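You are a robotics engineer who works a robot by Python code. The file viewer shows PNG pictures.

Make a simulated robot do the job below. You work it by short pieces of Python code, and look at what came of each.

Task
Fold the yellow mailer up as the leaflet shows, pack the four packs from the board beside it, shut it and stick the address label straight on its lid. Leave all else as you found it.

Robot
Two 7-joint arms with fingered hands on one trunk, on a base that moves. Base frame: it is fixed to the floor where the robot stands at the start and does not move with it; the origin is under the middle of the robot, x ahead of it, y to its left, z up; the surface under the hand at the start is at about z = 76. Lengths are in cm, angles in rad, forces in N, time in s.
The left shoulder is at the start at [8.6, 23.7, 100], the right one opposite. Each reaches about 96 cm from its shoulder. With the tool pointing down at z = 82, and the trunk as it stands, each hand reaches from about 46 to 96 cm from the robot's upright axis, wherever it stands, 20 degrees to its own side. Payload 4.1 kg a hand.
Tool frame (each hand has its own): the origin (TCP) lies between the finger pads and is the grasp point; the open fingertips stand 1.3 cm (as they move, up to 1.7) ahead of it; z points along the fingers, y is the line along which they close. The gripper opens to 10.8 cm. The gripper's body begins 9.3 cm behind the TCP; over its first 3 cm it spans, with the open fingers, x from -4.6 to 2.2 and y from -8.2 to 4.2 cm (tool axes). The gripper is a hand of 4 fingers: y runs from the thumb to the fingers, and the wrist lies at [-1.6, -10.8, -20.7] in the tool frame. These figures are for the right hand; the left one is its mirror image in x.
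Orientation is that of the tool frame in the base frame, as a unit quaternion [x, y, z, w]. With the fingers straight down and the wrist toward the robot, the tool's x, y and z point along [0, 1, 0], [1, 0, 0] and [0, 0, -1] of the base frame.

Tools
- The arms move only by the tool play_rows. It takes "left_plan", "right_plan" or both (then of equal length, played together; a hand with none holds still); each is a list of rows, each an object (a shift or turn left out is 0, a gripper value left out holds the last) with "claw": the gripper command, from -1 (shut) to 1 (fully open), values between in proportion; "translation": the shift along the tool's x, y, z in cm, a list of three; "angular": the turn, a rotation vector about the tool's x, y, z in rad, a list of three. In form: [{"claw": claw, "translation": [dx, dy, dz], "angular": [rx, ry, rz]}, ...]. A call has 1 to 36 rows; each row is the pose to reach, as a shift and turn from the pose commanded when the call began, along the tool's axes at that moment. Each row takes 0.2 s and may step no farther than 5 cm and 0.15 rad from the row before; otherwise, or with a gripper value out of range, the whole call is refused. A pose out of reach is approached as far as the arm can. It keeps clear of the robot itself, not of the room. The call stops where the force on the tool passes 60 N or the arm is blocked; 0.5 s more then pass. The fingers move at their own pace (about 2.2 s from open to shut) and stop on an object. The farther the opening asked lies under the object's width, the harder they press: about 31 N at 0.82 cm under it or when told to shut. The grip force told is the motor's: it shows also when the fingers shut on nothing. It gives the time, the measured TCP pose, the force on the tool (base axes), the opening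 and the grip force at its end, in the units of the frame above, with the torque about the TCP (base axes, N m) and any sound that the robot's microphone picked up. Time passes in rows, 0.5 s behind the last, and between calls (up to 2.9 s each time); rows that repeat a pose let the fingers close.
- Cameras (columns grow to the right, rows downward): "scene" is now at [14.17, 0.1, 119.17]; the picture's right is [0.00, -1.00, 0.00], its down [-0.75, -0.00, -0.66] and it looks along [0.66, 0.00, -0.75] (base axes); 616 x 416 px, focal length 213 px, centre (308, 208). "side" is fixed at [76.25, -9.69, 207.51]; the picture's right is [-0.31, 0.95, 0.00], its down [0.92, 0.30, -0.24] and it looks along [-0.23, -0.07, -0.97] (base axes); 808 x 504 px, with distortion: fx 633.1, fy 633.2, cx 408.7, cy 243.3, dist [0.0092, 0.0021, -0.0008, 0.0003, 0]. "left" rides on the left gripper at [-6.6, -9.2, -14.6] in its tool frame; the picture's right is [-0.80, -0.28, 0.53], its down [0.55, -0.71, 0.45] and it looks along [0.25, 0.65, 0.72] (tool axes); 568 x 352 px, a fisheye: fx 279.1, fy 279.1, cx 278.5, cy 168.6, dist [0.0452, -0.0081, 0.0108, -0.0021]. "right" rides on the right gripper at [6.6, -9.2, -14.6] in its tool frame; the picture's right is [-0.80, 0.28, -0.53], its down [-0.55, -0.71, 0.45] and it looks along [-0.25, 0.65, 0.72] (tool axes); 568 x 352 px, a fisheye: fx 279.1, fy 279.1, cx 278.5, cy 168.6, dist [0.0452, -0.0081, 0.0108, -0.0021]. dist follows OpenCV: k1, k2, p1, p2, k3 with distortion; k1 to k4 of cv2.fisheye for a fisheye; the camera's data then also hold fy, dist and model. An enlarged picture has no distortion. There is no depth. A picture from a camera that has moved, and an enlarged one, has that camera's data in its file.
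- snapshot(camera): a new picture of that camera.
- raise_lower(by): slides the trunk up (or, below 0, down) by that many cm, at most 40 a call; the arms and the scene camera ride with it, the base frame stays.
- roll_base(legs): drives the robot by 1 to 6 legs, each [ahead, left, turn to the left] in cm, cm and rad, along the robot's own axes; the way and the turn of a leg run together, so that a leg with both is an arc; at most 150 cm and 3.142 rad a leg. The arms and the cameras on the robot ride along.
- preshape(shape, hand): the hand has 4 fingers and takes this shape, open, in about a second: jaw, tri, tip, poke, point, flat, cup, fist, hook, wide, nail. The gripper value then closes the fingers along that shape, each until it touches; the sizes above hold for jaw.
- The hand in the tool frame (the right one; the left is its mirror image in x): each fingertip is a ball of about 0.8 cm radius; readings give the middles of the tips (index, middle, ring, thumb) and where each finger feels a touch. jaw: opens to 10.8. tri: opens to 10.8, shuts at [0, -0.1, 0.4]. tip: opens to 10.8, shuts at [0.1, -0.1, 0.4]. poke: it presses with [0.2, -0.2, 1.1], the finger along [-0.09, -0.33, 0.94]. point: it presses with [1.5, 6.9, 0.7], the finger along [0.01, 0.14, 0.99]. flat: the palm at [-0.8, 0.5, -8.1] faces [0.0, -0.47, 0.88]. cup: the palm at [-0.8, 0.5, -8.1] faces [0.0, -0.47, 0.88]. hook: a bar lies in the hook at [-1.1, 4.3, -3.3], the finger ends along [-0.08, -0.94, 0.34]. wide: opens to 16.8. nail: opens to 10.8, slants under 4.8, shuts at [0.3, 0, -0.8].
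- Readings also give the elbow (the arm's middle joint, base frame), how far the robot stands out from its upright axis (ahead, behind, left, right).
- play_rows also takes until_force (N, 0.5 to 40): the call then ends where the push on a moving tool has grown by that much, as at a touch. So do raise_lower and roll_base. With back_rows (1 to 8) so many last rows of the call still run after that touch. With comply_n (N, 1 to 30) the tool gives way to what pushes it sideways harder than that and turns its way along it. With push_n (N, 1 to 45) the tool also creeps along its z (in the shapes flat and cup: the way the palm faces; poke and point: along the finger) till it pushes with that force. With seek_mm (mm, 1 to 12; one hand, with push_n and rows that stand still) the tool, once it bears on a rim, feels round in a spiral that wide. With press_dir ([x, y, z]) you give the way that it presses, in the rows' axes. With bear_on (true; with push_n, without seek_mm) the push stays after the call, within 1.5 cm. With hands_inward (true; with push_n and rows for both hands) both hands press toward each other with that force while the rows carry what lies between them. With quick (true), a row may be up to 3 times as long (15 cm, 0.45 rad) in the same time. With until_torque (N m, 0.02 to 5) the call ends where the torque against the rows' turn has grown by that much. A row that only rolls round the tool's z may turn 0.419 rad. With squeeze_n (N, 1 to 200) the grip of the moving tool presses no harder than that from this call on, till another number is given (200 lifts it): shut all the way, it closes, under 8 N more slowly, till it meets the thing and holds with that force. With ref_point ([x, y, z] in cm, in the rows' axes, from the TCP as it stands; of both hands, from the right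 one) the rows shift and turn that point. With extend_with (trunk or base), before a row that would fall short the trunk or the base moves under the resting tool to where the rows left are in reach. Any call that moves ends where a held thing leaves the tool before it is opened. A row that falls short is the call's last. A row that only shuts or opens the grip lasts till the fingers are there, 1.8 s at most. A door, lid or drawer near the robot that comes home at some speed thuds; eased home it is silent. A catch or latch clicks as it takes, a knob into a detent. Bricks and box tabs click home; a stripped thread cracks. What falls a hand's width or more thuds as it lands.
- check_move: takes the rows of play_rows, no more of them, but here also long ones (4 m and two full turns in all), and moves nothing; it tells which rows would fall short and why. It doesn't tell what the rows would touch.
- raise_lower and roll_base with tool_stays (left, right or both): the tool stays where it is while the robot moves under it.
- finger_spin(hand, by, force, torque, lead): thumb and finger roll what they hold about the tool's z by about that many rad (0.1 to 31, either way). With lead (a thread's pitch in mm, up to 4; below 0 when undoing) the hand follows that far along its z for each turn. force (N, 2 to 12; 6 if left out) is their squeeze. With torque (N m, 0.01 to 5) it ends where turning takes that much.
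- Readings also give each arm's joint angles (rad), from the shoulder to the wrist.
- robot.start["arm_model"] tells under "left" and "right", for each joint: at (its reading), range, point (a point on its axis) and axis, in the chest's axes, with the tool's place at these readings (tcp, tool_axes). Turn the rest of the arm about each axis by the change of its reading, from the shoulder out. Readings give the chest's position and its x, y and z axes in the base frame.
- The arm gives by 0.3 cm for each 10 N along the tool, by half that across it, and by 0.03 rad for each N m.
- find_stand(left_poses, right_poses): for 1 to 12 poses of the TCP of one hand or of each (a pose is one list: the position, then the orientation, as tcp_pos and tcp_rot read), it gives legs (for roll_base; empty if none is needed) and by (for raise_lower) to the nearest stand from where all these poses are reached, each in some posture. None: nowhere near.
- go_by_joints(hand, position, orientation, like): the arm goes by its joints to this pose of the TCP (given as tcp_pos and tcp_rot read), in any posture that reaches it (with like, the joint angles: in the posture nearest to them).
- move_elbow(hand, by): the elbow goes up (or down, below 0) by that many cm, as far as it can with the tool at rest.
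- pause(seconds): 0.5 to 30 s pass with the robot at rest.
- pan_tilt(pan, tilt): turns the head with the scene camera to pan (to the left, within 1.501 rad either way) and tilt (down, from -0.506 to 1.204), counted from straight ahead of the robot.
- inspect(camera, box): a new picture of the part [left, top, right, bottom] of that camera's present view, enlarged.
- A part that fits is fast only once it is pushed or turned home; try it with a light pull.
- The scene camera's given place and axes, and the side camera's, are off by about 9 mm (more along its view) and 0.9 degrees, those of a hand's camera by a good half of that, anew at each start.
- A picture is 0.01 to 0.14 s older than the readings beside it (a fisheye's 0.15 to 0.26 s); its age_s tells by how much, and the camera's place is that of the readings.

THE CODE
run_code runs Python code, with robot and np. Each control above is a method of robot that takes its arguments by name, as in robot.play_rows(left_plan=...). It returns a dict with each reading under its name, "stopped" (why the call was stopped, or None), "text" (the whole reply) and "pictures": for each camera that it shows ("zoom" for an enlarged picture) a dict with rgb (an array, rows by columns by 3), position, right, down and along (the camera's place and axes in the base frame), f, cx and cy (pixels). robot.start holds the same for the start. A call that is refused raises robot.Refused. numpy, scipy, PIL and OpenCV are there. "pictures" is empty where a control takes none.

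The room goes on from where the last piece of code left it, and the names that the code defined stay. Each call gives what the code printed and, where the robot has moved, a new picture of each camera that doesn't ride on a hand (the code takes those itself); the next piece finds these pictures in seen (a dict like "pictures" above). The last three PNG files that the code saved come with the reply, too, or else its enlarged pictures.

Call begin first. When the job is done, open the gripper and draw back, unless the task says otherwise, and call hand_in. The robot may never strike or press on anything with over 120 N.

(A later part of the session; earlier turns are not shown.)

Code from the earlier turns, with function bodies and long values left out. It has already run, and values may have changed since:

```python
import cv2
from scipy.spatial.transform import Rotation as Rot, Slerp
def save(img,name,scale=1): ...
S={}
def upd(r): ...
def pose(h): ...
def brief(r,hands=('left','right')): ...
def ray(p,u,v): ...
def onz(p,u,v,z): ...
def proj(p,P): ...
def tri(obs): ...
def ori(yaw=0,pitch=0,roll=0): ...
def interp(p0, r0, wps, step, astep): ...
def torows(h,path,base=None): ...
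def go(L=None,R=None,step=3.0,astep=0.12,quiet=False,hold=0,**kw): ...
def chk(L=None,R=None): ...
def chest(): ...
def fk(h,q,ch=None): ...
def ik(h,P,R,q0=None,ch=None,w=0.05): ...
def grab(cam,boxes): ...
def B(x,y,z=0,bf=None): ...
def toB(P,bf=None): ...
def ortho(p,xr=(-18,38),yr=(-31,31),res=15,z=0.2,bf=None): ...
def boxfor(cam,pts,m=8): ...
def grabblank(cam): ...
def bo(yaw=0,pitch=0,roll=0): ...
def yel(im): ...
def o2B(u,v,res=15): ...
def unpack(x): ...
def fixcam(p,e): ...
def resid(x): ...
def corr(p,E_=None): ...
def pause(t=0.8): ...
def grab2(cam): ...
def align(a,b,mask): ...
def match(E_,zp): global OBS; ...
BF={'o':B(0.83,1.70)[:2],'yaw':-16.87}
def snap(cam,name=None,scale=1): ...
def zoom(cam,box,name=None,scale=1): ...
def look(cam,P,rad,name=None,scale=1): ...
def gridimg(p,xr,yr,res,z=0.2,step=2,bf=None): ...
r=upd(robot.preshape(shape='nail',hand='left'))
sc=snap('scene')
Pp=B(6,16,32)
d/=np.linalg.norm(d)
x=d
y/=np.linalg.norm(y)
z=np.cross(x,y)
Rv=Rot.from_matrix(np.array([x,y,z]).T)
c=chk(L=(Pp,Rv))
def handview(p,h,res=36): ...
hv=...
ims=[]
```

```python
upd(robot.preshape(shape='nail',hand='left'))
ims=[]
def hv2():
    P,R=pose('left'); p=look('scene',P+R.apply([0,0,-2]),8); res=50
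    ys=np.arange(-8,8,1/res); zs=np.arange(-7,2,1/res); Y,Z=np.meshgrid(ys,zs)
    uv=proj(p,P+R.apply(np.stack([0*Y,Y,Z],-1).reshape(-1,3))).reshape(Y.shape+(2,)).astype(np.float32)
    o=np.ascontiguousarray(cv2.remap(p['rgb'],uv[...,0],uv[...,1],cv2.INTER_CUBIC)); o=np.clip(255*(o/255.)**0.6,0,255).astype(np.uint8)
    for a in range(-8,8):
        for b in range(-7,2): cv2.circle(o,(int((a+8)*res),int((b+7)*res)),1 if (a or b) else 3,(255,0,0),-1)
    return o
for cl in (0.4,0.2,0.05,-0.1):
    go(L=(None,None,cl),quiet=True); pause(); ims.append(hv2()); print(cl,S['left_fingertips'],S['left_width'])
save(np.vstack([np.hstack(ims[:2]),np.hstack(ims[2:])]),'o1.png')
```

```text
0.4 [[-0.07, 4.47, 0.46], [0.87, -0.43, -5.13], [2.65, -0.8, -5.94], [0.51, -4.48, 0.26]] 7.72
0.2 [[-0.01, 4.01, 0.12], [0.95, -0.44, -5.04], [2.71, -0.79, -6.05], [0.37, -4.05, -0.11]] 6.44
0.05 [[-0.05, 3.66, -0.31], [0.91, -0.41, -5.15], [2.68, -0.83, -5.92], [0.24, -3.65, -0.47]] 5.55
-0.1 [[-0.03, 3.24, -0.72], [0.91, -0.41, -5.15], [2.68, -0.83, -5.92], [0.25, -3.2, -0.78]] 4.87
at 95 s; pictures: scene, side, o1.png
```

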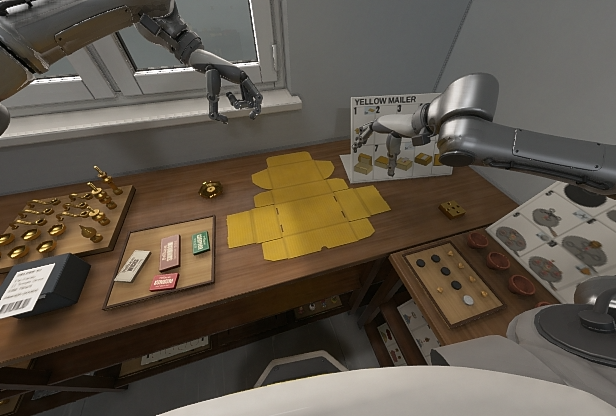

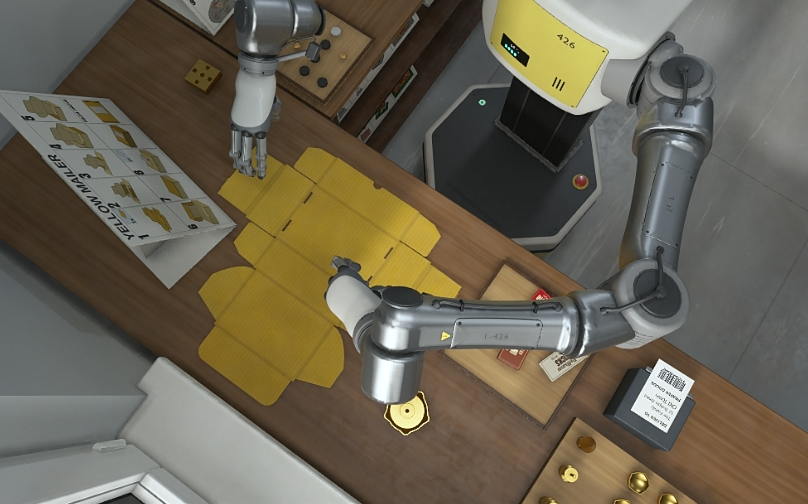

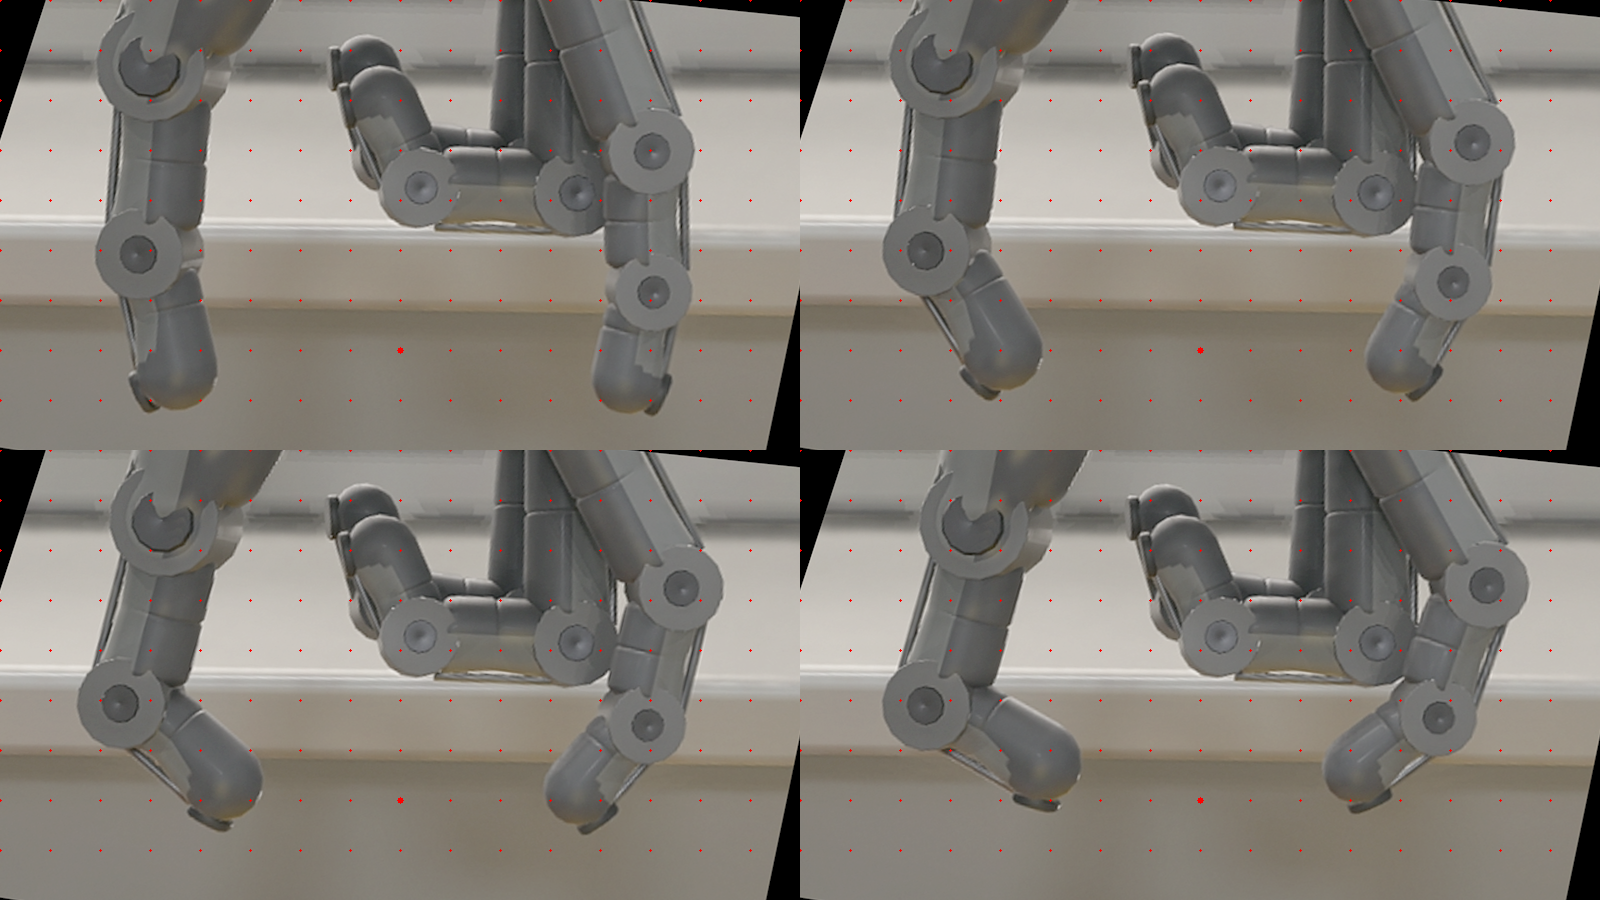

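```python
def at(P,R,tp,claw=None): return (np.array(P,float)-R.apply(tp),R,claw)
def tips(h):
    P,R=pose(h); return P+R.apply(np.array(S[h+'_fingertips']))
def tipsB(h): return toB(tips(h))
def mv(h,w,**kw): return go(**{('L' if h=='left' else 'R'):w},**kw)
def rel(h,d,claw=None,**kw):
    P,R=pose(h); return mv(h,(P+B(*d)-B(0,0,0),R,claw),**kw)
def touch(h,d,f=3,step=0.4,**kw): return rel(h,d,step=step,until_force=f,**kw)
def press(h,f,n=5,bear=True,**kw):
    r=upd(robot.play_rows(**{h+'_plan':[{}]*n},push_n=f,bear_on=bear,**kw)); brief(r,(h,)); return r
TH=np.array([0.25,-3.2,-0.78])
Rl=bo(-10,5)
go(L=[at(B(-5,16,22),bo(-40,5),TH),at(B(-16.8,6,6),Rl,TH)],R=[(B(0,-12,16),bo(50,0),0.5),(B(1.5,-5.5,5),bo(75,1),0.5)])
pause(0.5)
print(tipsB('left'),tipsB('right'),S['left_elbow'],S['right_elbow'])
```

```text
t=99.1 stopped=None
 left pos [ 38.6  -24.1   81.32] F [ 0.4  0.  -0.6] T [ 0.01  0.04 -0.03] w 4.87 g 0.0
 right pos [ 50.15 -38.79  80.82] F [ 0.6 -0.4  1. ] T [-0.01  0.    0.04] w 8.06 g 0.1
  | left joints allow a turn about the tool's z of: [3.84, -0.698]
  | right joints allow a turn about the tool's z of: [2.967, -2.793]
[[-10.68   4.62   6.31]
 [-14.46   6.26  10.42]
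 [-14.62   8.09  11.15]
 [-17.04   6.04   5.84]] [[  1.98  -0.62   4.54]
 [  3.78  -1.09   4.5 ]
 [  5.44  -1.52   4.92]
 [  0.72 -10.16   4.49]] [53.38, 3.35, 111.75] [12.68, -59.64, 102.02]
at 100 s; pictures: scene, side
```

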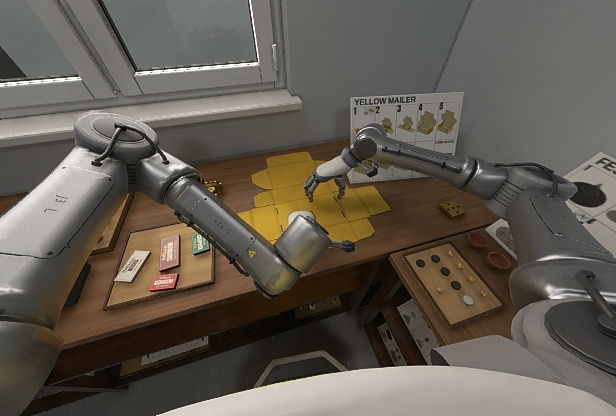

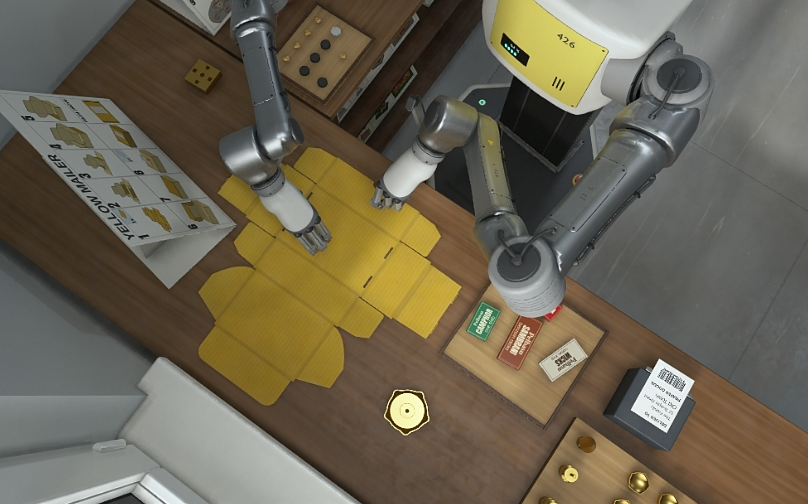

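```python
rel('right',(0,0,-2.5),quiet=True); r=touch('right',(0,0,-2.5),3,0.25); print(tipsB('right'))
r=press('right',10,8); print(r['text']); print(tipsB('right'))
rel('left',(0.3,0,-3.8),quiet=True); r=touch('left',(0,0,-2.5),2,0.2); print(tipsB('left'))
pause(0.6)
look('left',tips('left')[3],5,'z1.png',1.5); look('right',tips('left')[3],5,'z2.png',1.5);
```

```text
t=101.7 stopped=stopped in row 5 (right hand): the force on the tool changed by as much as was asked; the commanded pose now lies on the row's line, as far along as the tool got
 right pos [ 50.16 -39.01  77.5 ] F [-0.5  0.1  0.5] T [-0.04 -0.02 -0.02] w 8.08 g 0.1
  | right_touch: [-, -, -, [-0.23, -5.42, 1.22]]
  | right joints allow a turn about the tool's z of: [1.745, -2.793]
  | stopped in row 5 (right hand): the force on the tool changed by as much as was asked; the commanded pose now lies on the row's line, as far along as the tool got
[[  2.07  -0.83   1.18]
 [  3.86  -1.31   1.15]
 [  5.52  -1.73   1.56]
 [  0.8  -10.38   1.15]]
t=103.5 stopped=None
 right pos [ 50.16 -39.    77.5 ] F [ 0.6 -0.3 10.8] T [-0.14  0.    0.05] w 8.26 g 0.1
  | left_mean force: [0.17, 0.07, 0.03]
  | right_mean force: [-0.62, 0.32, 9.48]
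  | right_touch: [-, [-1.04, 4.76, 1.35], -, [-0.27, -5.36, 1.14]]
  | right joints allow a turn about the tool's z of: [1.745, -2.793]
clock: 103.5
left_tcp_pos: [38.57, -24.09, 81.34]
left_tcp_rot: [0.852, 0.522, 0.021, 0.036]
left_force: [-0.3, -0.3, 0.0]
left_mean force: [0.17, 0.07, 0.03]
left_wrist_torque: [0.03, 0.0, 0.02]
left_width: 4.87
left_grip_force: 0.0
left_shape: nail
left_fingertips: [[-0.03, 3.24, -0.72], [0.91, -0.41, -5.15], [2.68, -0.83, -5.92], [0.25, -3.29, -0.8]]
left_joint angles: [1.545, 0.396, -1.815, 2.347, 0.623, -1.689, 2.335]
left_elbow: [53.38, 3.35, 111.75]
right_tcp_pos: [50.16, -39.0, 77.5]
right_tcp_rot: [0.276, 0.961, 0.007, 0.003]
right_force: [0.6, -0.3, 10.8]
right_mean force: [-0.62, 0.32, 9.48]
right_still pressing with: 10
right_wrist_torque: [-0.14, 0.0, 0.05]
right_width: 8.26
right_grip_force: 0.1
right_shape: jaw
right_fingertips: [[0.82, 4.8, 0.39], [-1.04, 4.81, 0.42], [-2.75, 4.84, 0.0], [-0.46, -4.74, 0.28]]
right_touch: [-, [-1.04, 4.76, 1.35], -, [-0.27, -5.36, 1.14]]
right_joint angles: [0.895, 0.949, -0.946, 1.838, 1.573, -1.011, -0.525]
right_elbow: [12.47, -59.05, 99.95]
right joints allow a turn about the tool's z of: [1.745, -2.793]
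trunk travel left (down, up): [-61.6, 32.4]
robot x, y, heading: [-0.28, -0.3, -0.408]
stands out: [66.9, 28.9, 32.8, 57.2]
chest position: [0.27, -0.27, 110.98]
chest axes: [[0.9182, -0.3962, -0.0031], [0.3962, 0.9182, 0.001], [0.0024, -0.0021, 1.0]]
head pan, tilt: [-0.15, 0.852]
[[  2.06  -0.82   1.18]
 [  3.86  -1.3    1.15]
 [  5.52  -1.72   1.58]
 [  0.8  -10.37   1.15]]
t=106.5 stopped=stopped in row 8 (left hand): the force on the tool changed by as much as was asked; the commanded pose now lies on the row's line, as far along as the tool got
 left pos [ 39.   -24.06  76.39] F [-0.5  0.1  0.9] T [ 0.    0.02 -0.03] w 4.87 g 0.0
  | left_touch: [-, -, -, [-0.28, -2.9, 0.04]]
  | right_touch: [-, [-1.14, 4.82, 1.28], -, [-0.22, -5.47, 1.26]]
  | left joints allow a turn about the tool's z of: [4.363, -0.873]
  | stopped in row 8 (left hand): the force on the tool changed by as much as was asked; the commanded pose now lies on the row's line, as far along as the tool got
[[-10.3    4.79   1.38]
 [-14.08   6.42   5.49]
 [-14.24   8.25   6.22]
 [-16.65   6.12   1.07]]
at 107 s; pictures: scene, side, z1.png, z2.png
```

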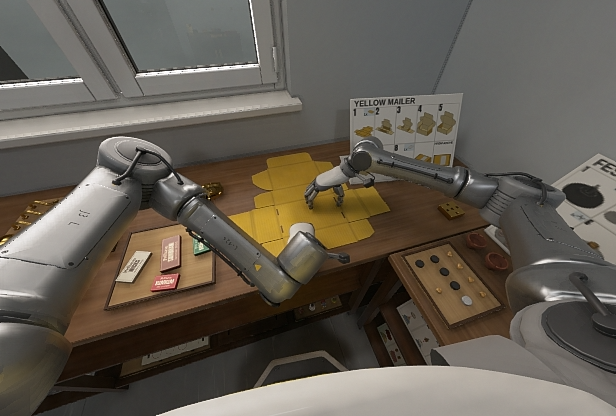

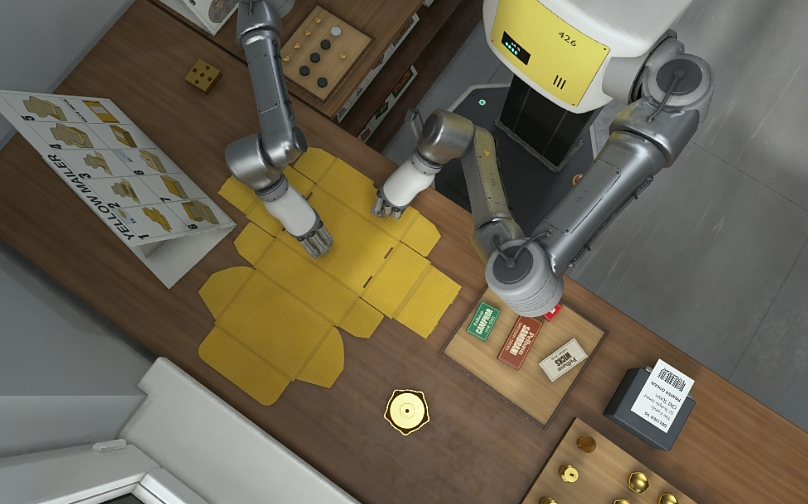

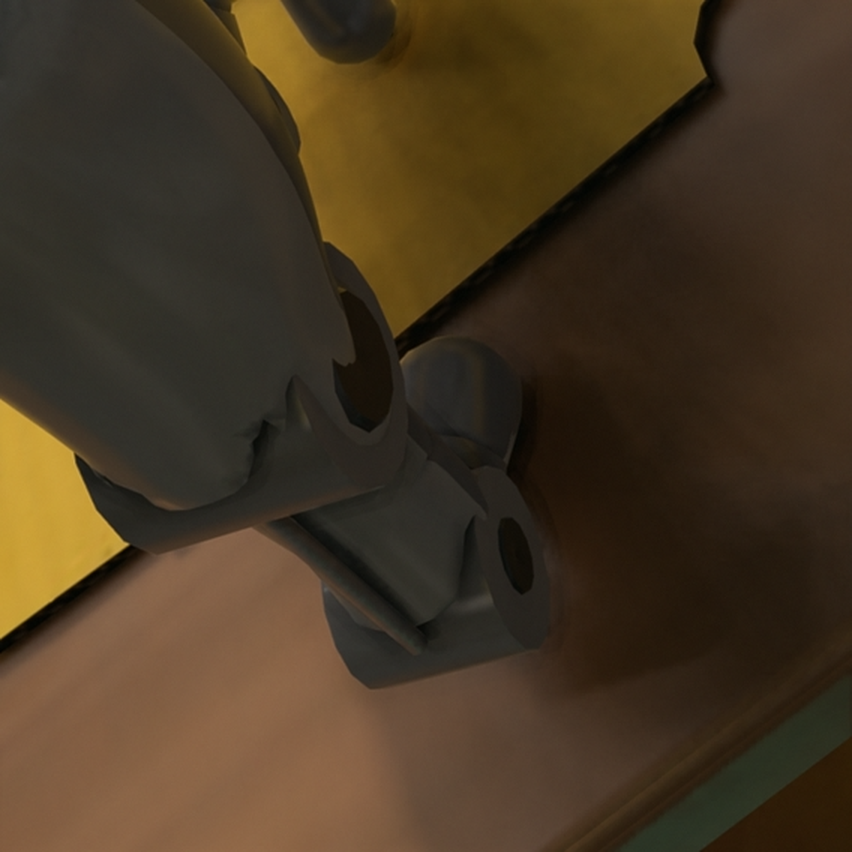

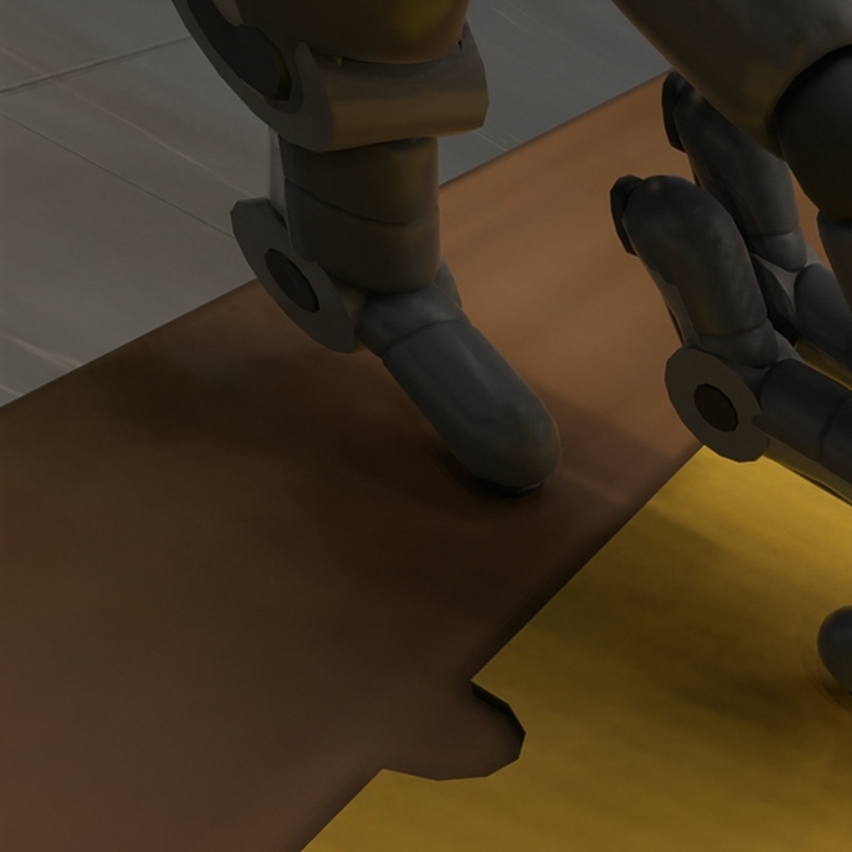

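```python
r=touch('left',(2.0,0,-0.03),3,0.1); print(tipsB('left'))
pause(0.6); brief(r,('left','right'))
look('right',tips('left')[3],4,'z2.png',1.5);
```

```text
t=111.2 stopped=stopped in row 18 (left hand): the force on the tool changed by as much as was asked; the commanded pose now lies on the row's line, as far along as the tool got
 left pos [ 40.19 -24.53  76.4 ] F [-0.7  0.2  1.1] T [ 0.03  0.05 -0.01] w 4.91 g 0.0
  | left_touch: [-, -, -, [0.03, -2.9, -0.06]]
  | right_touch: [-, [-1.1, 4.88, 1.34], -, [-0.23, -5.42, 1.24]]
  | left joints allow a turn about the tool's z of: [4.538, -0.873]
  | stopped in row 18 (left hand): the force on the tool changed by as much as was asked; the commanded pose now lies on the row's line, as far along as the tool got
[[ -9.03   4.69   1.39]
 [-12.81   6.32   5.5 ]
 [-12.98   8.15   6.23]
 [-15.45   6.08   0.97]]
t=111.2 stopped=stopped in row 18 (left hand): the force on the tool changed by as much as was asked; the commanded pose now lies on the row's line, as far along as the tool got
 left pos [ 40.19 -24.53  76.4 ] F [-0.7  0.2  1.1] T [ 0.03  0.05 -0.01] w 4.91 g 0.0
 right pos [ 50.16 -38.99  77.5 ] F [ 0.2  0.4 11.1] T [-0.05 -0.06 -0.07] w 8.17 g 0.1
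  | left_touch: [-, -, -, [0.03, -2.9, -0.06]]
  | right_touch: [-, [-1.1, 4.88, 1.34], -, [-0.23, -5.42, 1.24]]
  | left joints allow a turn about the tool's z of: [4.538, -0.873]
  | stopped in row 18 (left hand): the force on the tool changed by as much as was asked; the commanded pose now lies on the row's line, as far along as the tool got
at 112 s; pictures: scene, side, z2.png
```

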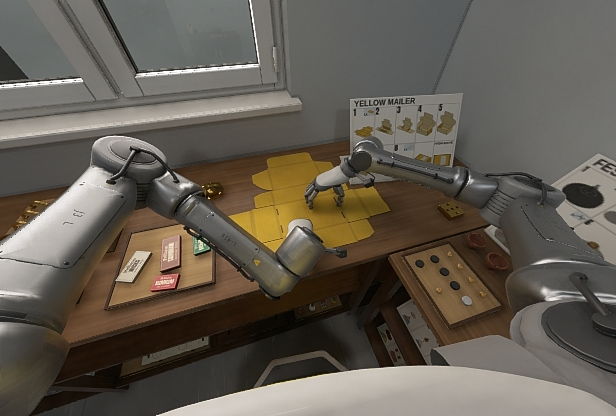

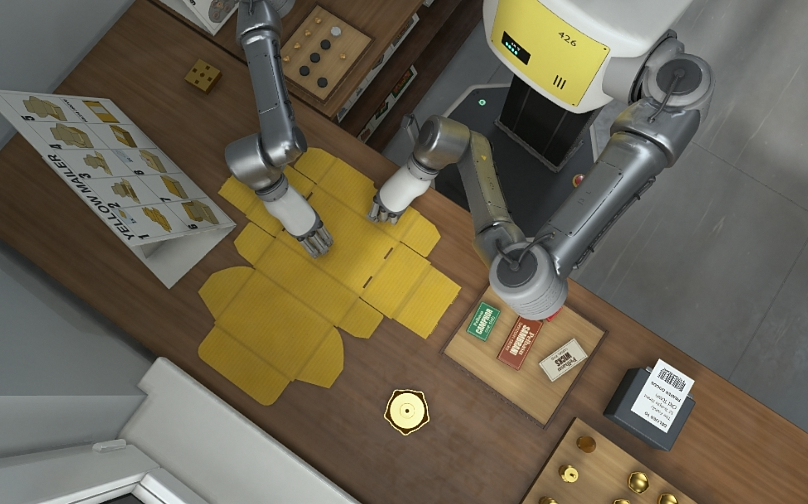

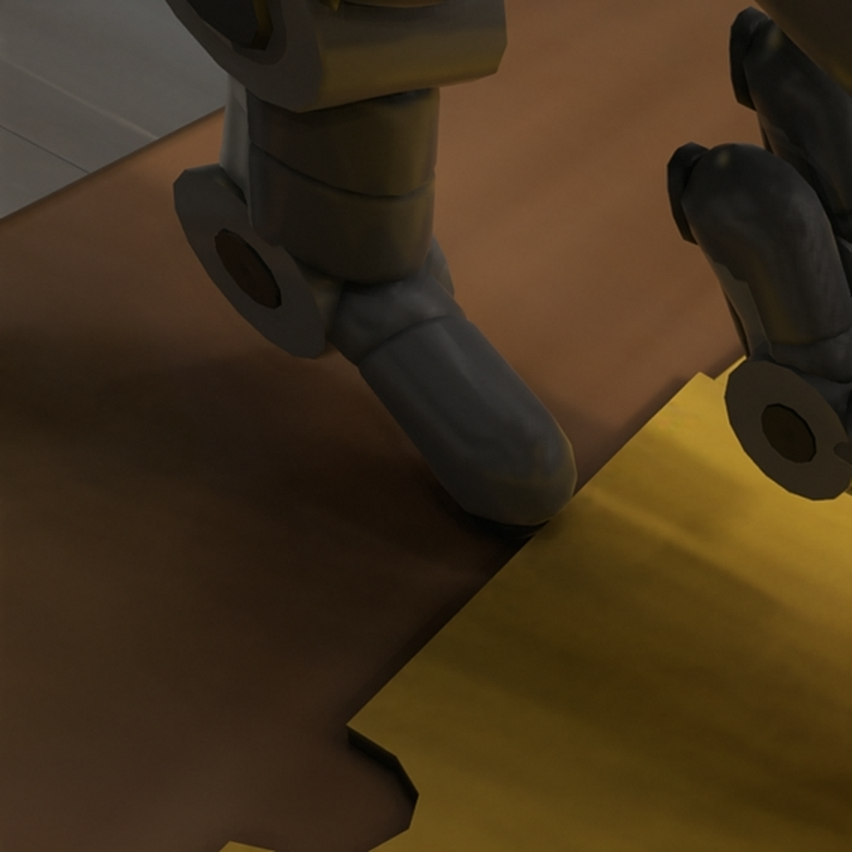

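```python
def mf(h,t=0.6):
    r=pause(t); f=np.array(r[h+'_mean force']); a=np.radians(BF['yaw']); c,s=np.cos(a),np.sin(a)
    return np.array([c*f[0]+s*f[1],-s*f[0]+c*f[1],f[2]])
r=rel('left',(0.25,0,0),step=0.08); print(mf('left'),tipsB('left')[3])
P,R=pose('left')
w=[(P+B(7.85*(1-np.cos(a)),0,7.85*np.sin(a))-B(0,0,0),R) for a in np.radians(np.arange(2,21,2))]
r=go(L=w); print(mf('left'),tipsB('left')[3])
look('right',tips('left')[3],8,'z2.png',1.5);
```

```text
t=113.0 stopped=None
 left pos [ 40.26 -24.54  76.27] F [-3.6  0.4 -0.2] T [0.03 0.02 0.06] w 4.94 g 0.0
  | left_touch: [-, -, -, [0.6, -2.94, 0.06]]
  | right_touch: [-, [-1.1, 4.88, 1.28], -, [-0.12, -5.42, 1.22]]
  | left joints allow a turn about the tool's z of: [4.538, -0.873]
[-3.63  0.78  0.93] [-15.41   6.14   0.78]
t=116.1 stopped=None
 left pos [ 41.09 -24.75  78.99] F [ 0.3 -0.2 -0.2] T [0.   0.01 0.01] w 4.86 g 0.1
  | right_touch: [-, [-1.11, 4.85, 1.26], -, [-0.12, -5.39, 1.22]]
  | left joints allow a turn about the tool's z of: [4.189, -0.873]
[ 0.    0.05 -0.12] [-14.56   6.19   3.67]
at 117 s; pictures: scene, side, z2.png
```

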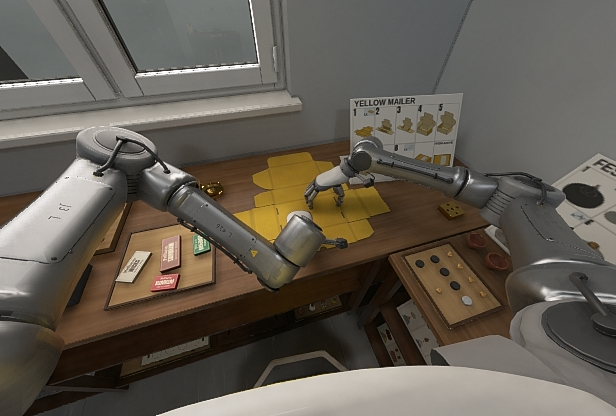

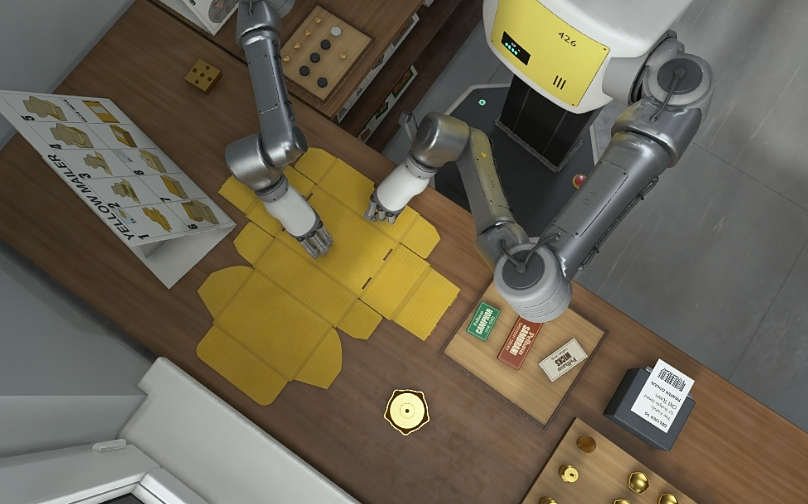

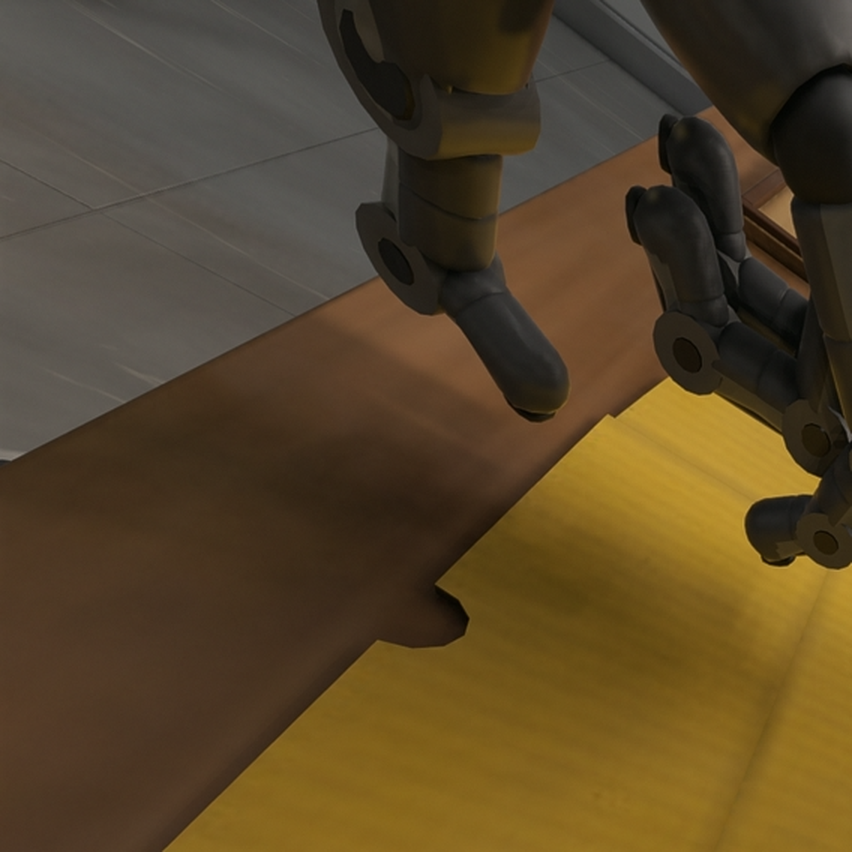

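```python
ps=look('side',B(-5,2),22); pr=look('right',B(-13,4),12); pl=look('left',B(-13,-4),10)
save(np.hstack([gridimg(ps,(-20,10),(-20,22),20),gridimg(pr,(-20,10),(-20,22),20)]),'o1.png')
save(pl,'z1.png',1.5)
```

```text
at 117 s; pictures: o1.png, z1.png
```

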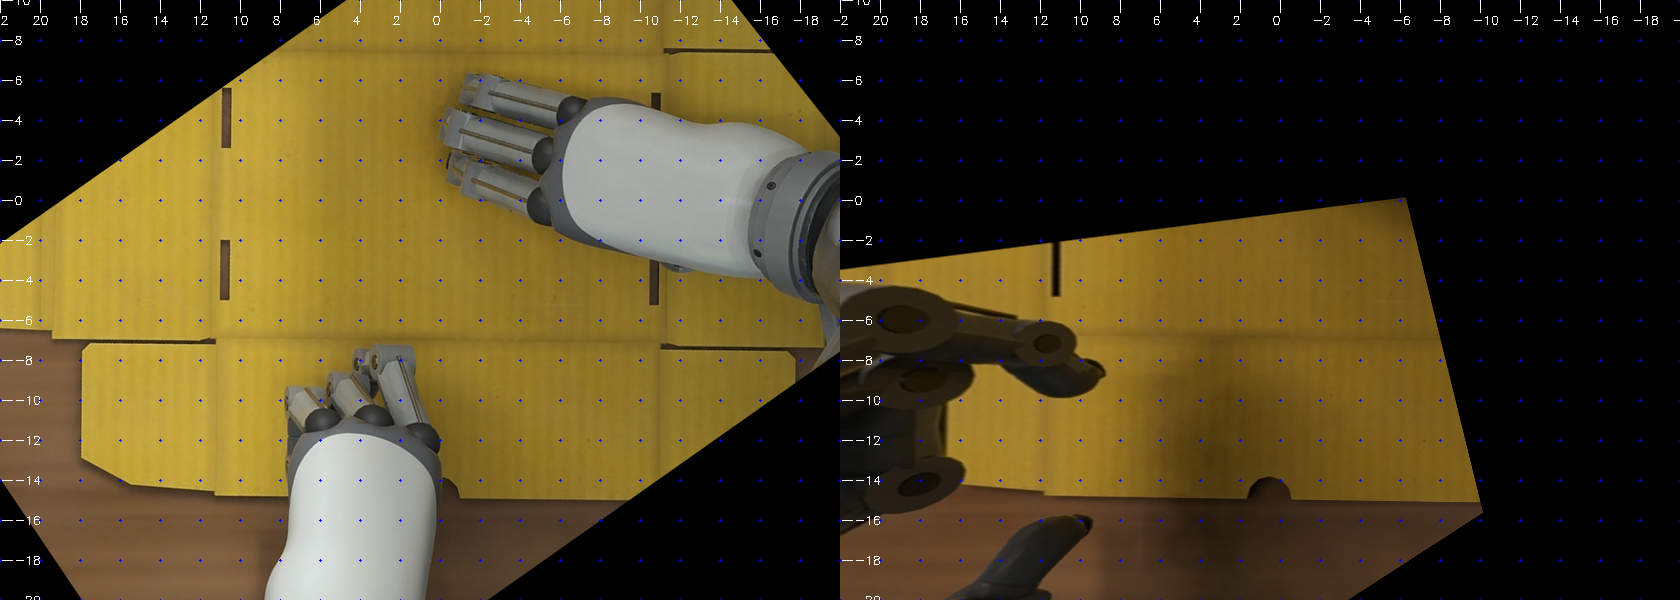

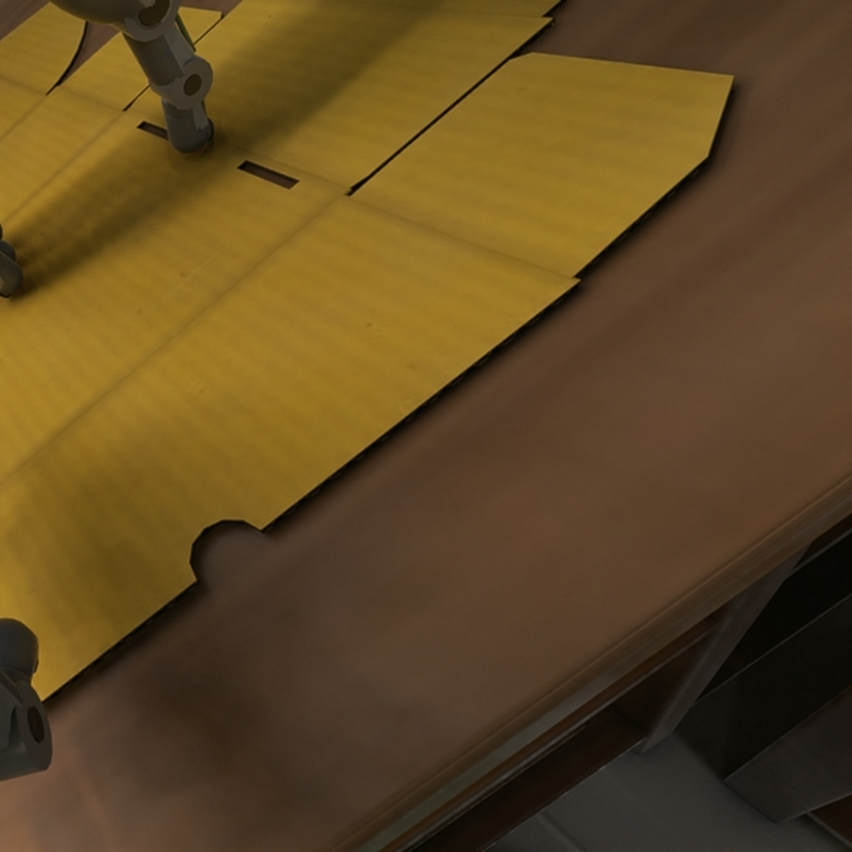

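```python
def slots(p,z=0.3,show=None):
    res=25; xr=(-9,9); yr=(-14,14); o=ortho(p,xr,yr,res,z); y=yel(o)
    m=(y<0.45).astype(np.uint8); n,lab,st,ce=cv2.connectedComponentsWithStats(m)
    out=[]
    for i in range(1,n):
        a=st[i,4]/res**2
        if 0.5<a<2.2 and 2.4<st[i,3]/res<3.5 and st[i,2]/res<1.3:
            out.append((xr[1]-ce[i,1]/res,yr[1]-ce[i,0]/res))
    return np.array(out)
def fitpose(obs,mod):
    obs=np.array(obs,float);mod=np.array(mod,float)
    a=obs-obs.mean(0);b=mod-mod.mean(0)
    th=np.arctan2((b[:,0]*a[:,1]-b[:,1]*a[:,0]).sum(),(a*b).sum()); c,s=np.cos(th),np.sin(th); Rm=np.array([[c,-s],[s,c]])
    t=obs.mean(0)-Rm@mod.mean(0)
    return t,np.degrees(th),np.abs(obs-(mod@Rm.T+t)).max()
def setBF(t,th):
    global BF
    BF={'o':B(t[0],t[1])[:2],'yaw':BF['yaw']+th}
def track(cam='side',apply=True):
    s=slots(look(cam,B(0,0),17))
    mod=[(3.78*np.sign(x),10.68*np.sign(y)) for x,y in s]
    if len(s)<2: print('slots',s); return
    t,th,e=fitpose(s,mod); print('track',len(s),t,round(th,2),round(e,2))
    if apply: setBF(t,th)
track()
press('right',22,8)
Rl=bo(-5,3)
go(L=at(B(-16.4,2.6,2.0),Rl,TH),quiet=True); r=touch('left',(0,0,-2),2,0.15); print(tipsB('left'))
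r=touch('left',(2.0,0,-0.02),4,0.1); print(mf('left'),tipsB('left')[3])
r=rel('left',(0.3,0,0.03),step=0.1,quiet=True); print(mf('left'),tipsB('left')[3])
ims=[]
for i in range(4):
    r=rel('left',(0.04+0.03*i,0,0.3),step=0.1,quiet=True); print(mf('left'),tipsB('left')[3],r.get('left_touch'))
    ims.append(look('left',tips('left')[3]+B(0,-1.5)-B(0,0),3.5)['rgb'])
save(np.hstack([cv2.resize(i,(480,480)) for i in ims]),'o1.png')
```

```text
slots [[-3.42 10.81]]
t=118.8 stopped=None
 right pos [ 50.26 -38.9   77.48] F [-1.8  0.3 22.2] T [-0.28  0.06 -0.07] w 8.03 g 0.0
  | left_mean force: [0.05, 0.05, 0.05]
  | right_mean force: [-1.19, 0.38, 20.77]
  | right_touch: [-, [-1.06, 4.8, 1.33], -, [-0.2, -5.52, 1.18]]
  | right joints allow a turn about the tool's z of: [1.745, -2.793]
t=122.9 stopped=stopped in row 10 (left hand): the force on the tool changed by as much as was asked; the commanded pose now lies on the row's line, as far along as the tool got
 left pos [ 38.49 -27.33  76.24] F [-0.5  0.5  0.1] T [-0.02 -0.04  0.02] w 4.86 g 0.1
  | left_touch: [[-0.4, 2.99, 0.1], -, -, -]
  | right_touch: [-, [-1.05, 4.91, 1.26], -, [-0.19, -5.41, 1.21]]
  | left joints allow a turn about the tool's z of: [3.491, -0.873]
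  | stopped in row 10 (left hand): the force on the tool changed by as much as was asked; the commanded pose now lies on the row's line, as far along as the tool got
[[ -9.9    1.81   1.22]
 [-13.56   3.09   5.36]
 [-13.86   4.89   6.1 ]
 [-16.32   2.62   0.99]]
t=127.4 stopped=stopped in row 20 (left hand): the force on the tool changed by as much as was asked; the commanded pose now lies on the row's line, as far along as the tool got
 left pos [ 39.71 -27.82  76.42] F [-4.2  1.5  1.4] T [-0.02 -0.02  0.02] w 4.99 g 0.0
  | left_touch: [[-0.41, 3.09, 0.18], -, -, [0.73, -3.0, 0.01]]
  | right_touch: [-, [-0.86, 4.8, 1.32], -, [-0.28, -5.39, 1.16]]
  | left joints allow a turn about the tool's z of: [3.491, -0.873]
  | stopped in row 20 (left hand): the force on the tool changed by as much as was asked; the commanded pose now lies on the row's line, as far along as the tool got
[-5.19 -0.12  0.21] [-15.1    2.56   1.15]
[-9.22  3.18  1.75] [-14.79   2.59   1.07]
[-9.1   3.   -0.67] [-14.82   2.59   1.04] [None, None, None, [0.63, -3.07, -0.01]]
[-9.16  2.51 -0.55] [-14.71   2.61   1.45] [None, None, None, [0.72, -2.96, -0.05]]
[-9.33  2.04 -0.57] [-14.67   2.8    1.89] [None, None, None, [0.68, -2.92, -0.04]]
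[-9.01  2.36 -0.86] [-14.44   2.62   2.12] [None, None, None, [0.66, -2.92, -0.03]]
at 137 s; pictures: scene, side, o1.png
```

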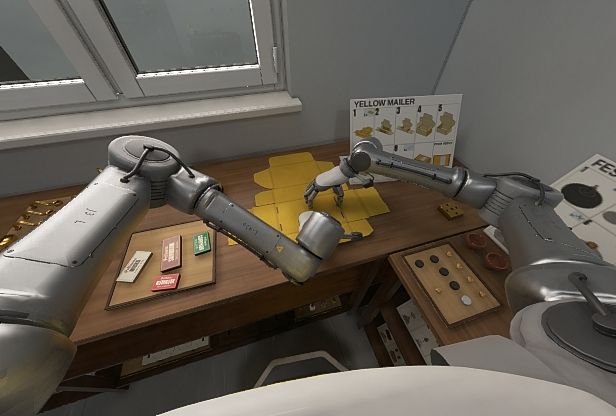

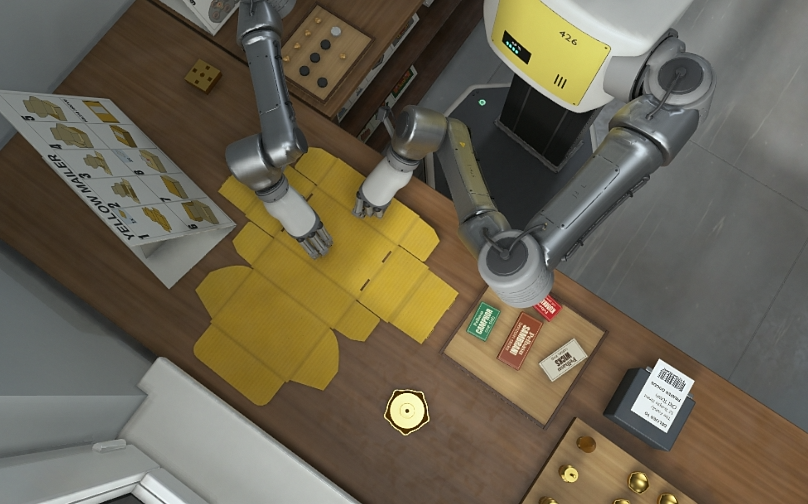

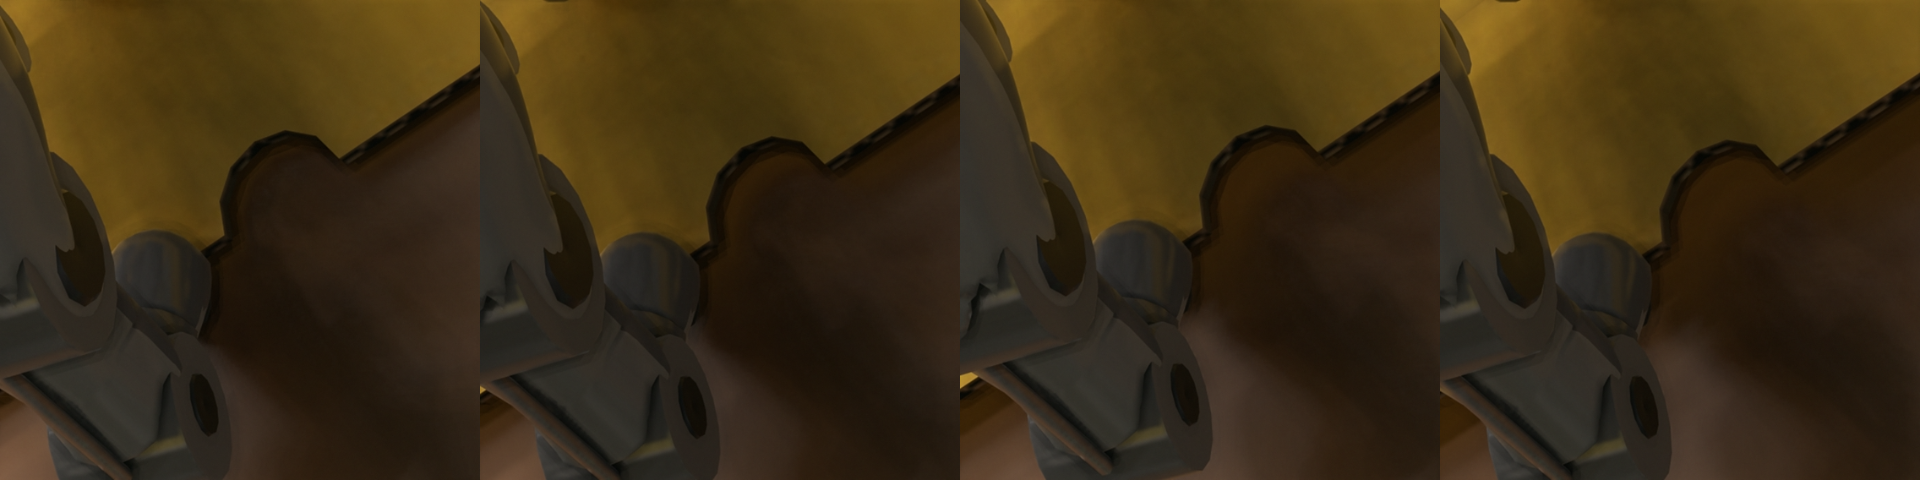

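```python
def axB(v): 
    d=B(*v)-B(0,0,0); return d/np.linalg.norm(d)
def arc(h,c,axis,ang,tp,frac=1.0,n=None,dr=0):
    # turn tool point tp about the line (c,axis) by ang degrees; the hand turns by frac of it
    P,R=pose(h); p0=P+R.apply(tp); ax=axB(axis); n=n or max(1,int(abs(ang)/3)); out=[]
    v=p0-c; vr=v-ax*(v@ax); u=vr/np.linalg.norm(vr)
    for i in range(1,n+1):
        a=np.radians(ang)*i/n
        out.append(at(c+Rot.from_rotvec(ax*a).apply(v+u*dr*i/n),Rot.from_rotvec(ax*a*frac)*R,tp))
    return out
NT=np.array([0.4,-2.92,-0.04])
for k in range(3):
    r=go(L=arc('left',B(-6.3,0,0.25),(0,1,0),14,NT,0.6,n=6),quiet=True); print(mf('left'),tipsB('left')[3],r.get('left_touch'))
look('left',tips('left')[3]+B(0,-3)-B(0,0),9,'z1.png',1.5);look('right',tips('left')[3],12,'z2.png',1.5);
```

```text
[ 0.03  0.18 -0.26] [-13.44   2.38   4.18] None
[ 0.07 -0.17  0.08] [-12.37   2.57   5.72] None
[-0.08  0.26 -0.15] [-11.     2.49   7.04] None
at 144 s; pictures: scene, side, z1.png, z2.png
```

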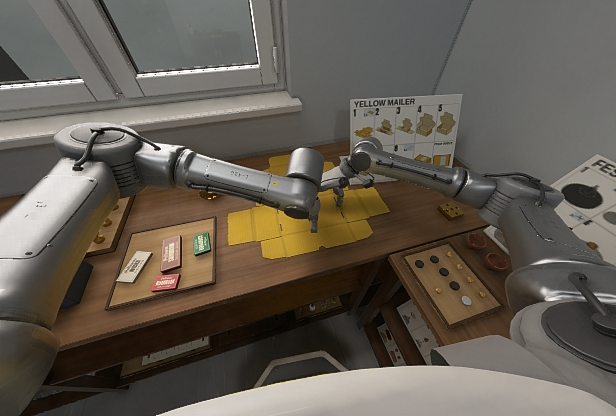

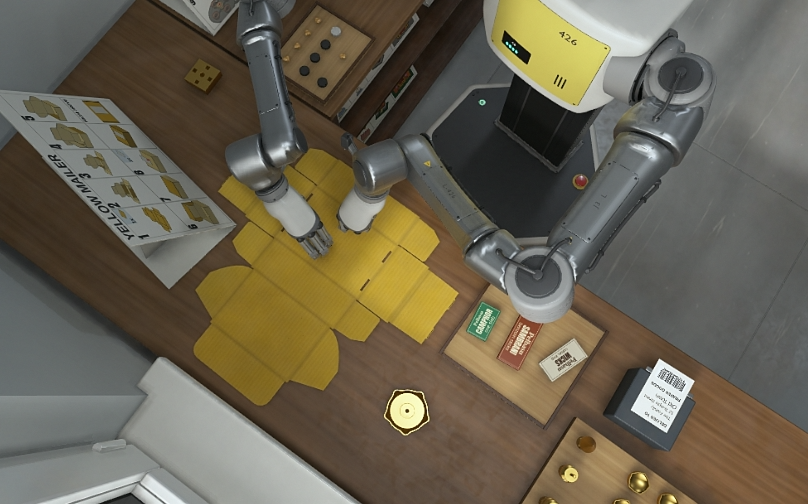

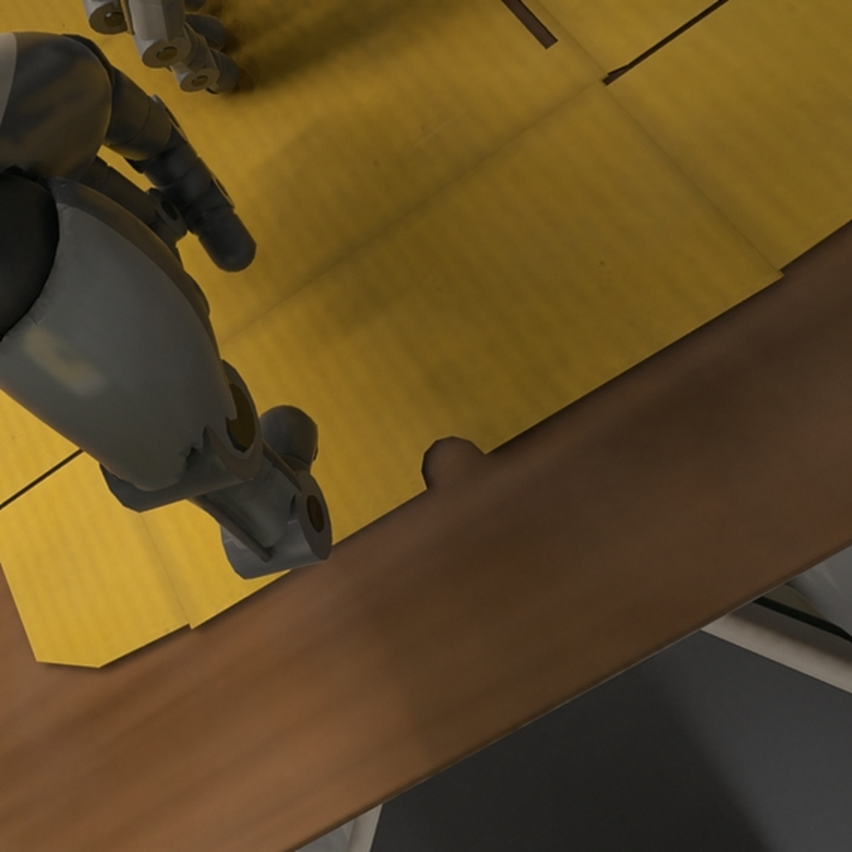

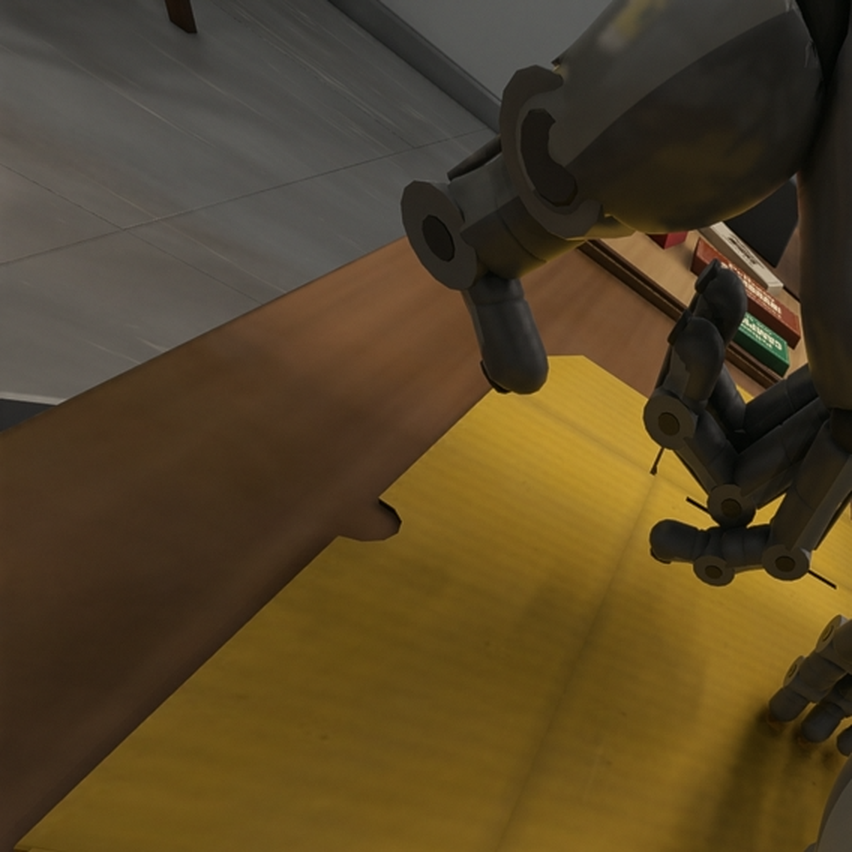

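```python
go(L=at(B(-18,8,6),bo(0,4),TH,0.05),quiet=True); pause(0.5)
track()
TH=np.array(S['left_fingertips'][3]); print(TH)
Rl=bo(10,6)
go(L=at(B(-16.2,3.0,1.8),Rl,TH),quiet=True); r=touch('left',(0,0,-2),2,0.15); print(tipsB('left'))
rel('left',(0,0,-0.12),quiet=True); print(mf('left'))
for i in range(6):
    r=rel('left',(0.25,0,0),step=0.125,quiet=True); f=mf('left',0.5); print(f,tipsB('left')[3],r.get('left_touch'))
    if f[0]<-6: break
look('right',tips('left')[3],3,'z2.png',1.5);
```

```text
slots [[-2.84 10.87]]
[ 0.28 -3.58 -0.52]
t=148.5 stopped=stopped in row 8 (left hand): the force on the tool changed by as much as was asked; the commanded pose now lies on the row's line, as far along as the tool got
 left pos [ 39.35 -26.26  76.96] F [-0.3  0.5  1.6] T [0.01 0.03 0.  ] w 5.64 g 0.0
  | left_touch: [-, -, -, [-0.26, -3.47, 0.62]]
  | right_touch: [-, [-0.9, 4.81, 1.29], -, [-0.13, -5.39, 1.22]]
  | left joints allow a turn about the tool's z of: [4.363, -0.524]
  | stopped in row 8 (left hand): the force on the tool changed by as much as was asked; the commanded pose now lies on the row's line, as far along as the tool got
[[ -8.9    4.05   1.63]
 [-13.55   4.12   6.03]
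 [-14.35   5.78   6.75]
 [-16.03   3.13   1.03]]
[0.35 0.94 3.55]
[-0.21  0.18  5.05] [-16.13   2.9    1.01] [None, None, None, [-0.06, -3.75, 0.54]]
[-2.3   0.92  6.07] [-15.89   2.84   1.02] [None, None, None, [-0.1, -3.79, 0.63]]
[-2.23  0.34  5.61] [-15.59   3.     1.03] [None, None, None, [-0.22, -3.46, 0.57]]
[-1.89  1.39  5.28] [-15.32   2.85   1.04] [None, None, None, [-0.18, -3.49, 0.56]]
[-2.09 -0.22  4.59] [-15.04   2.83   1.15] [None, None, None, [-0.05, -3.62, 0.63]]
[-2.22 -0.08  5.27] [-14.85   2.83   1.  ] [None, None, None, [-0.18, -3.67, 0.58]]
at 158 s; pictures: scene, side, z2.png
```

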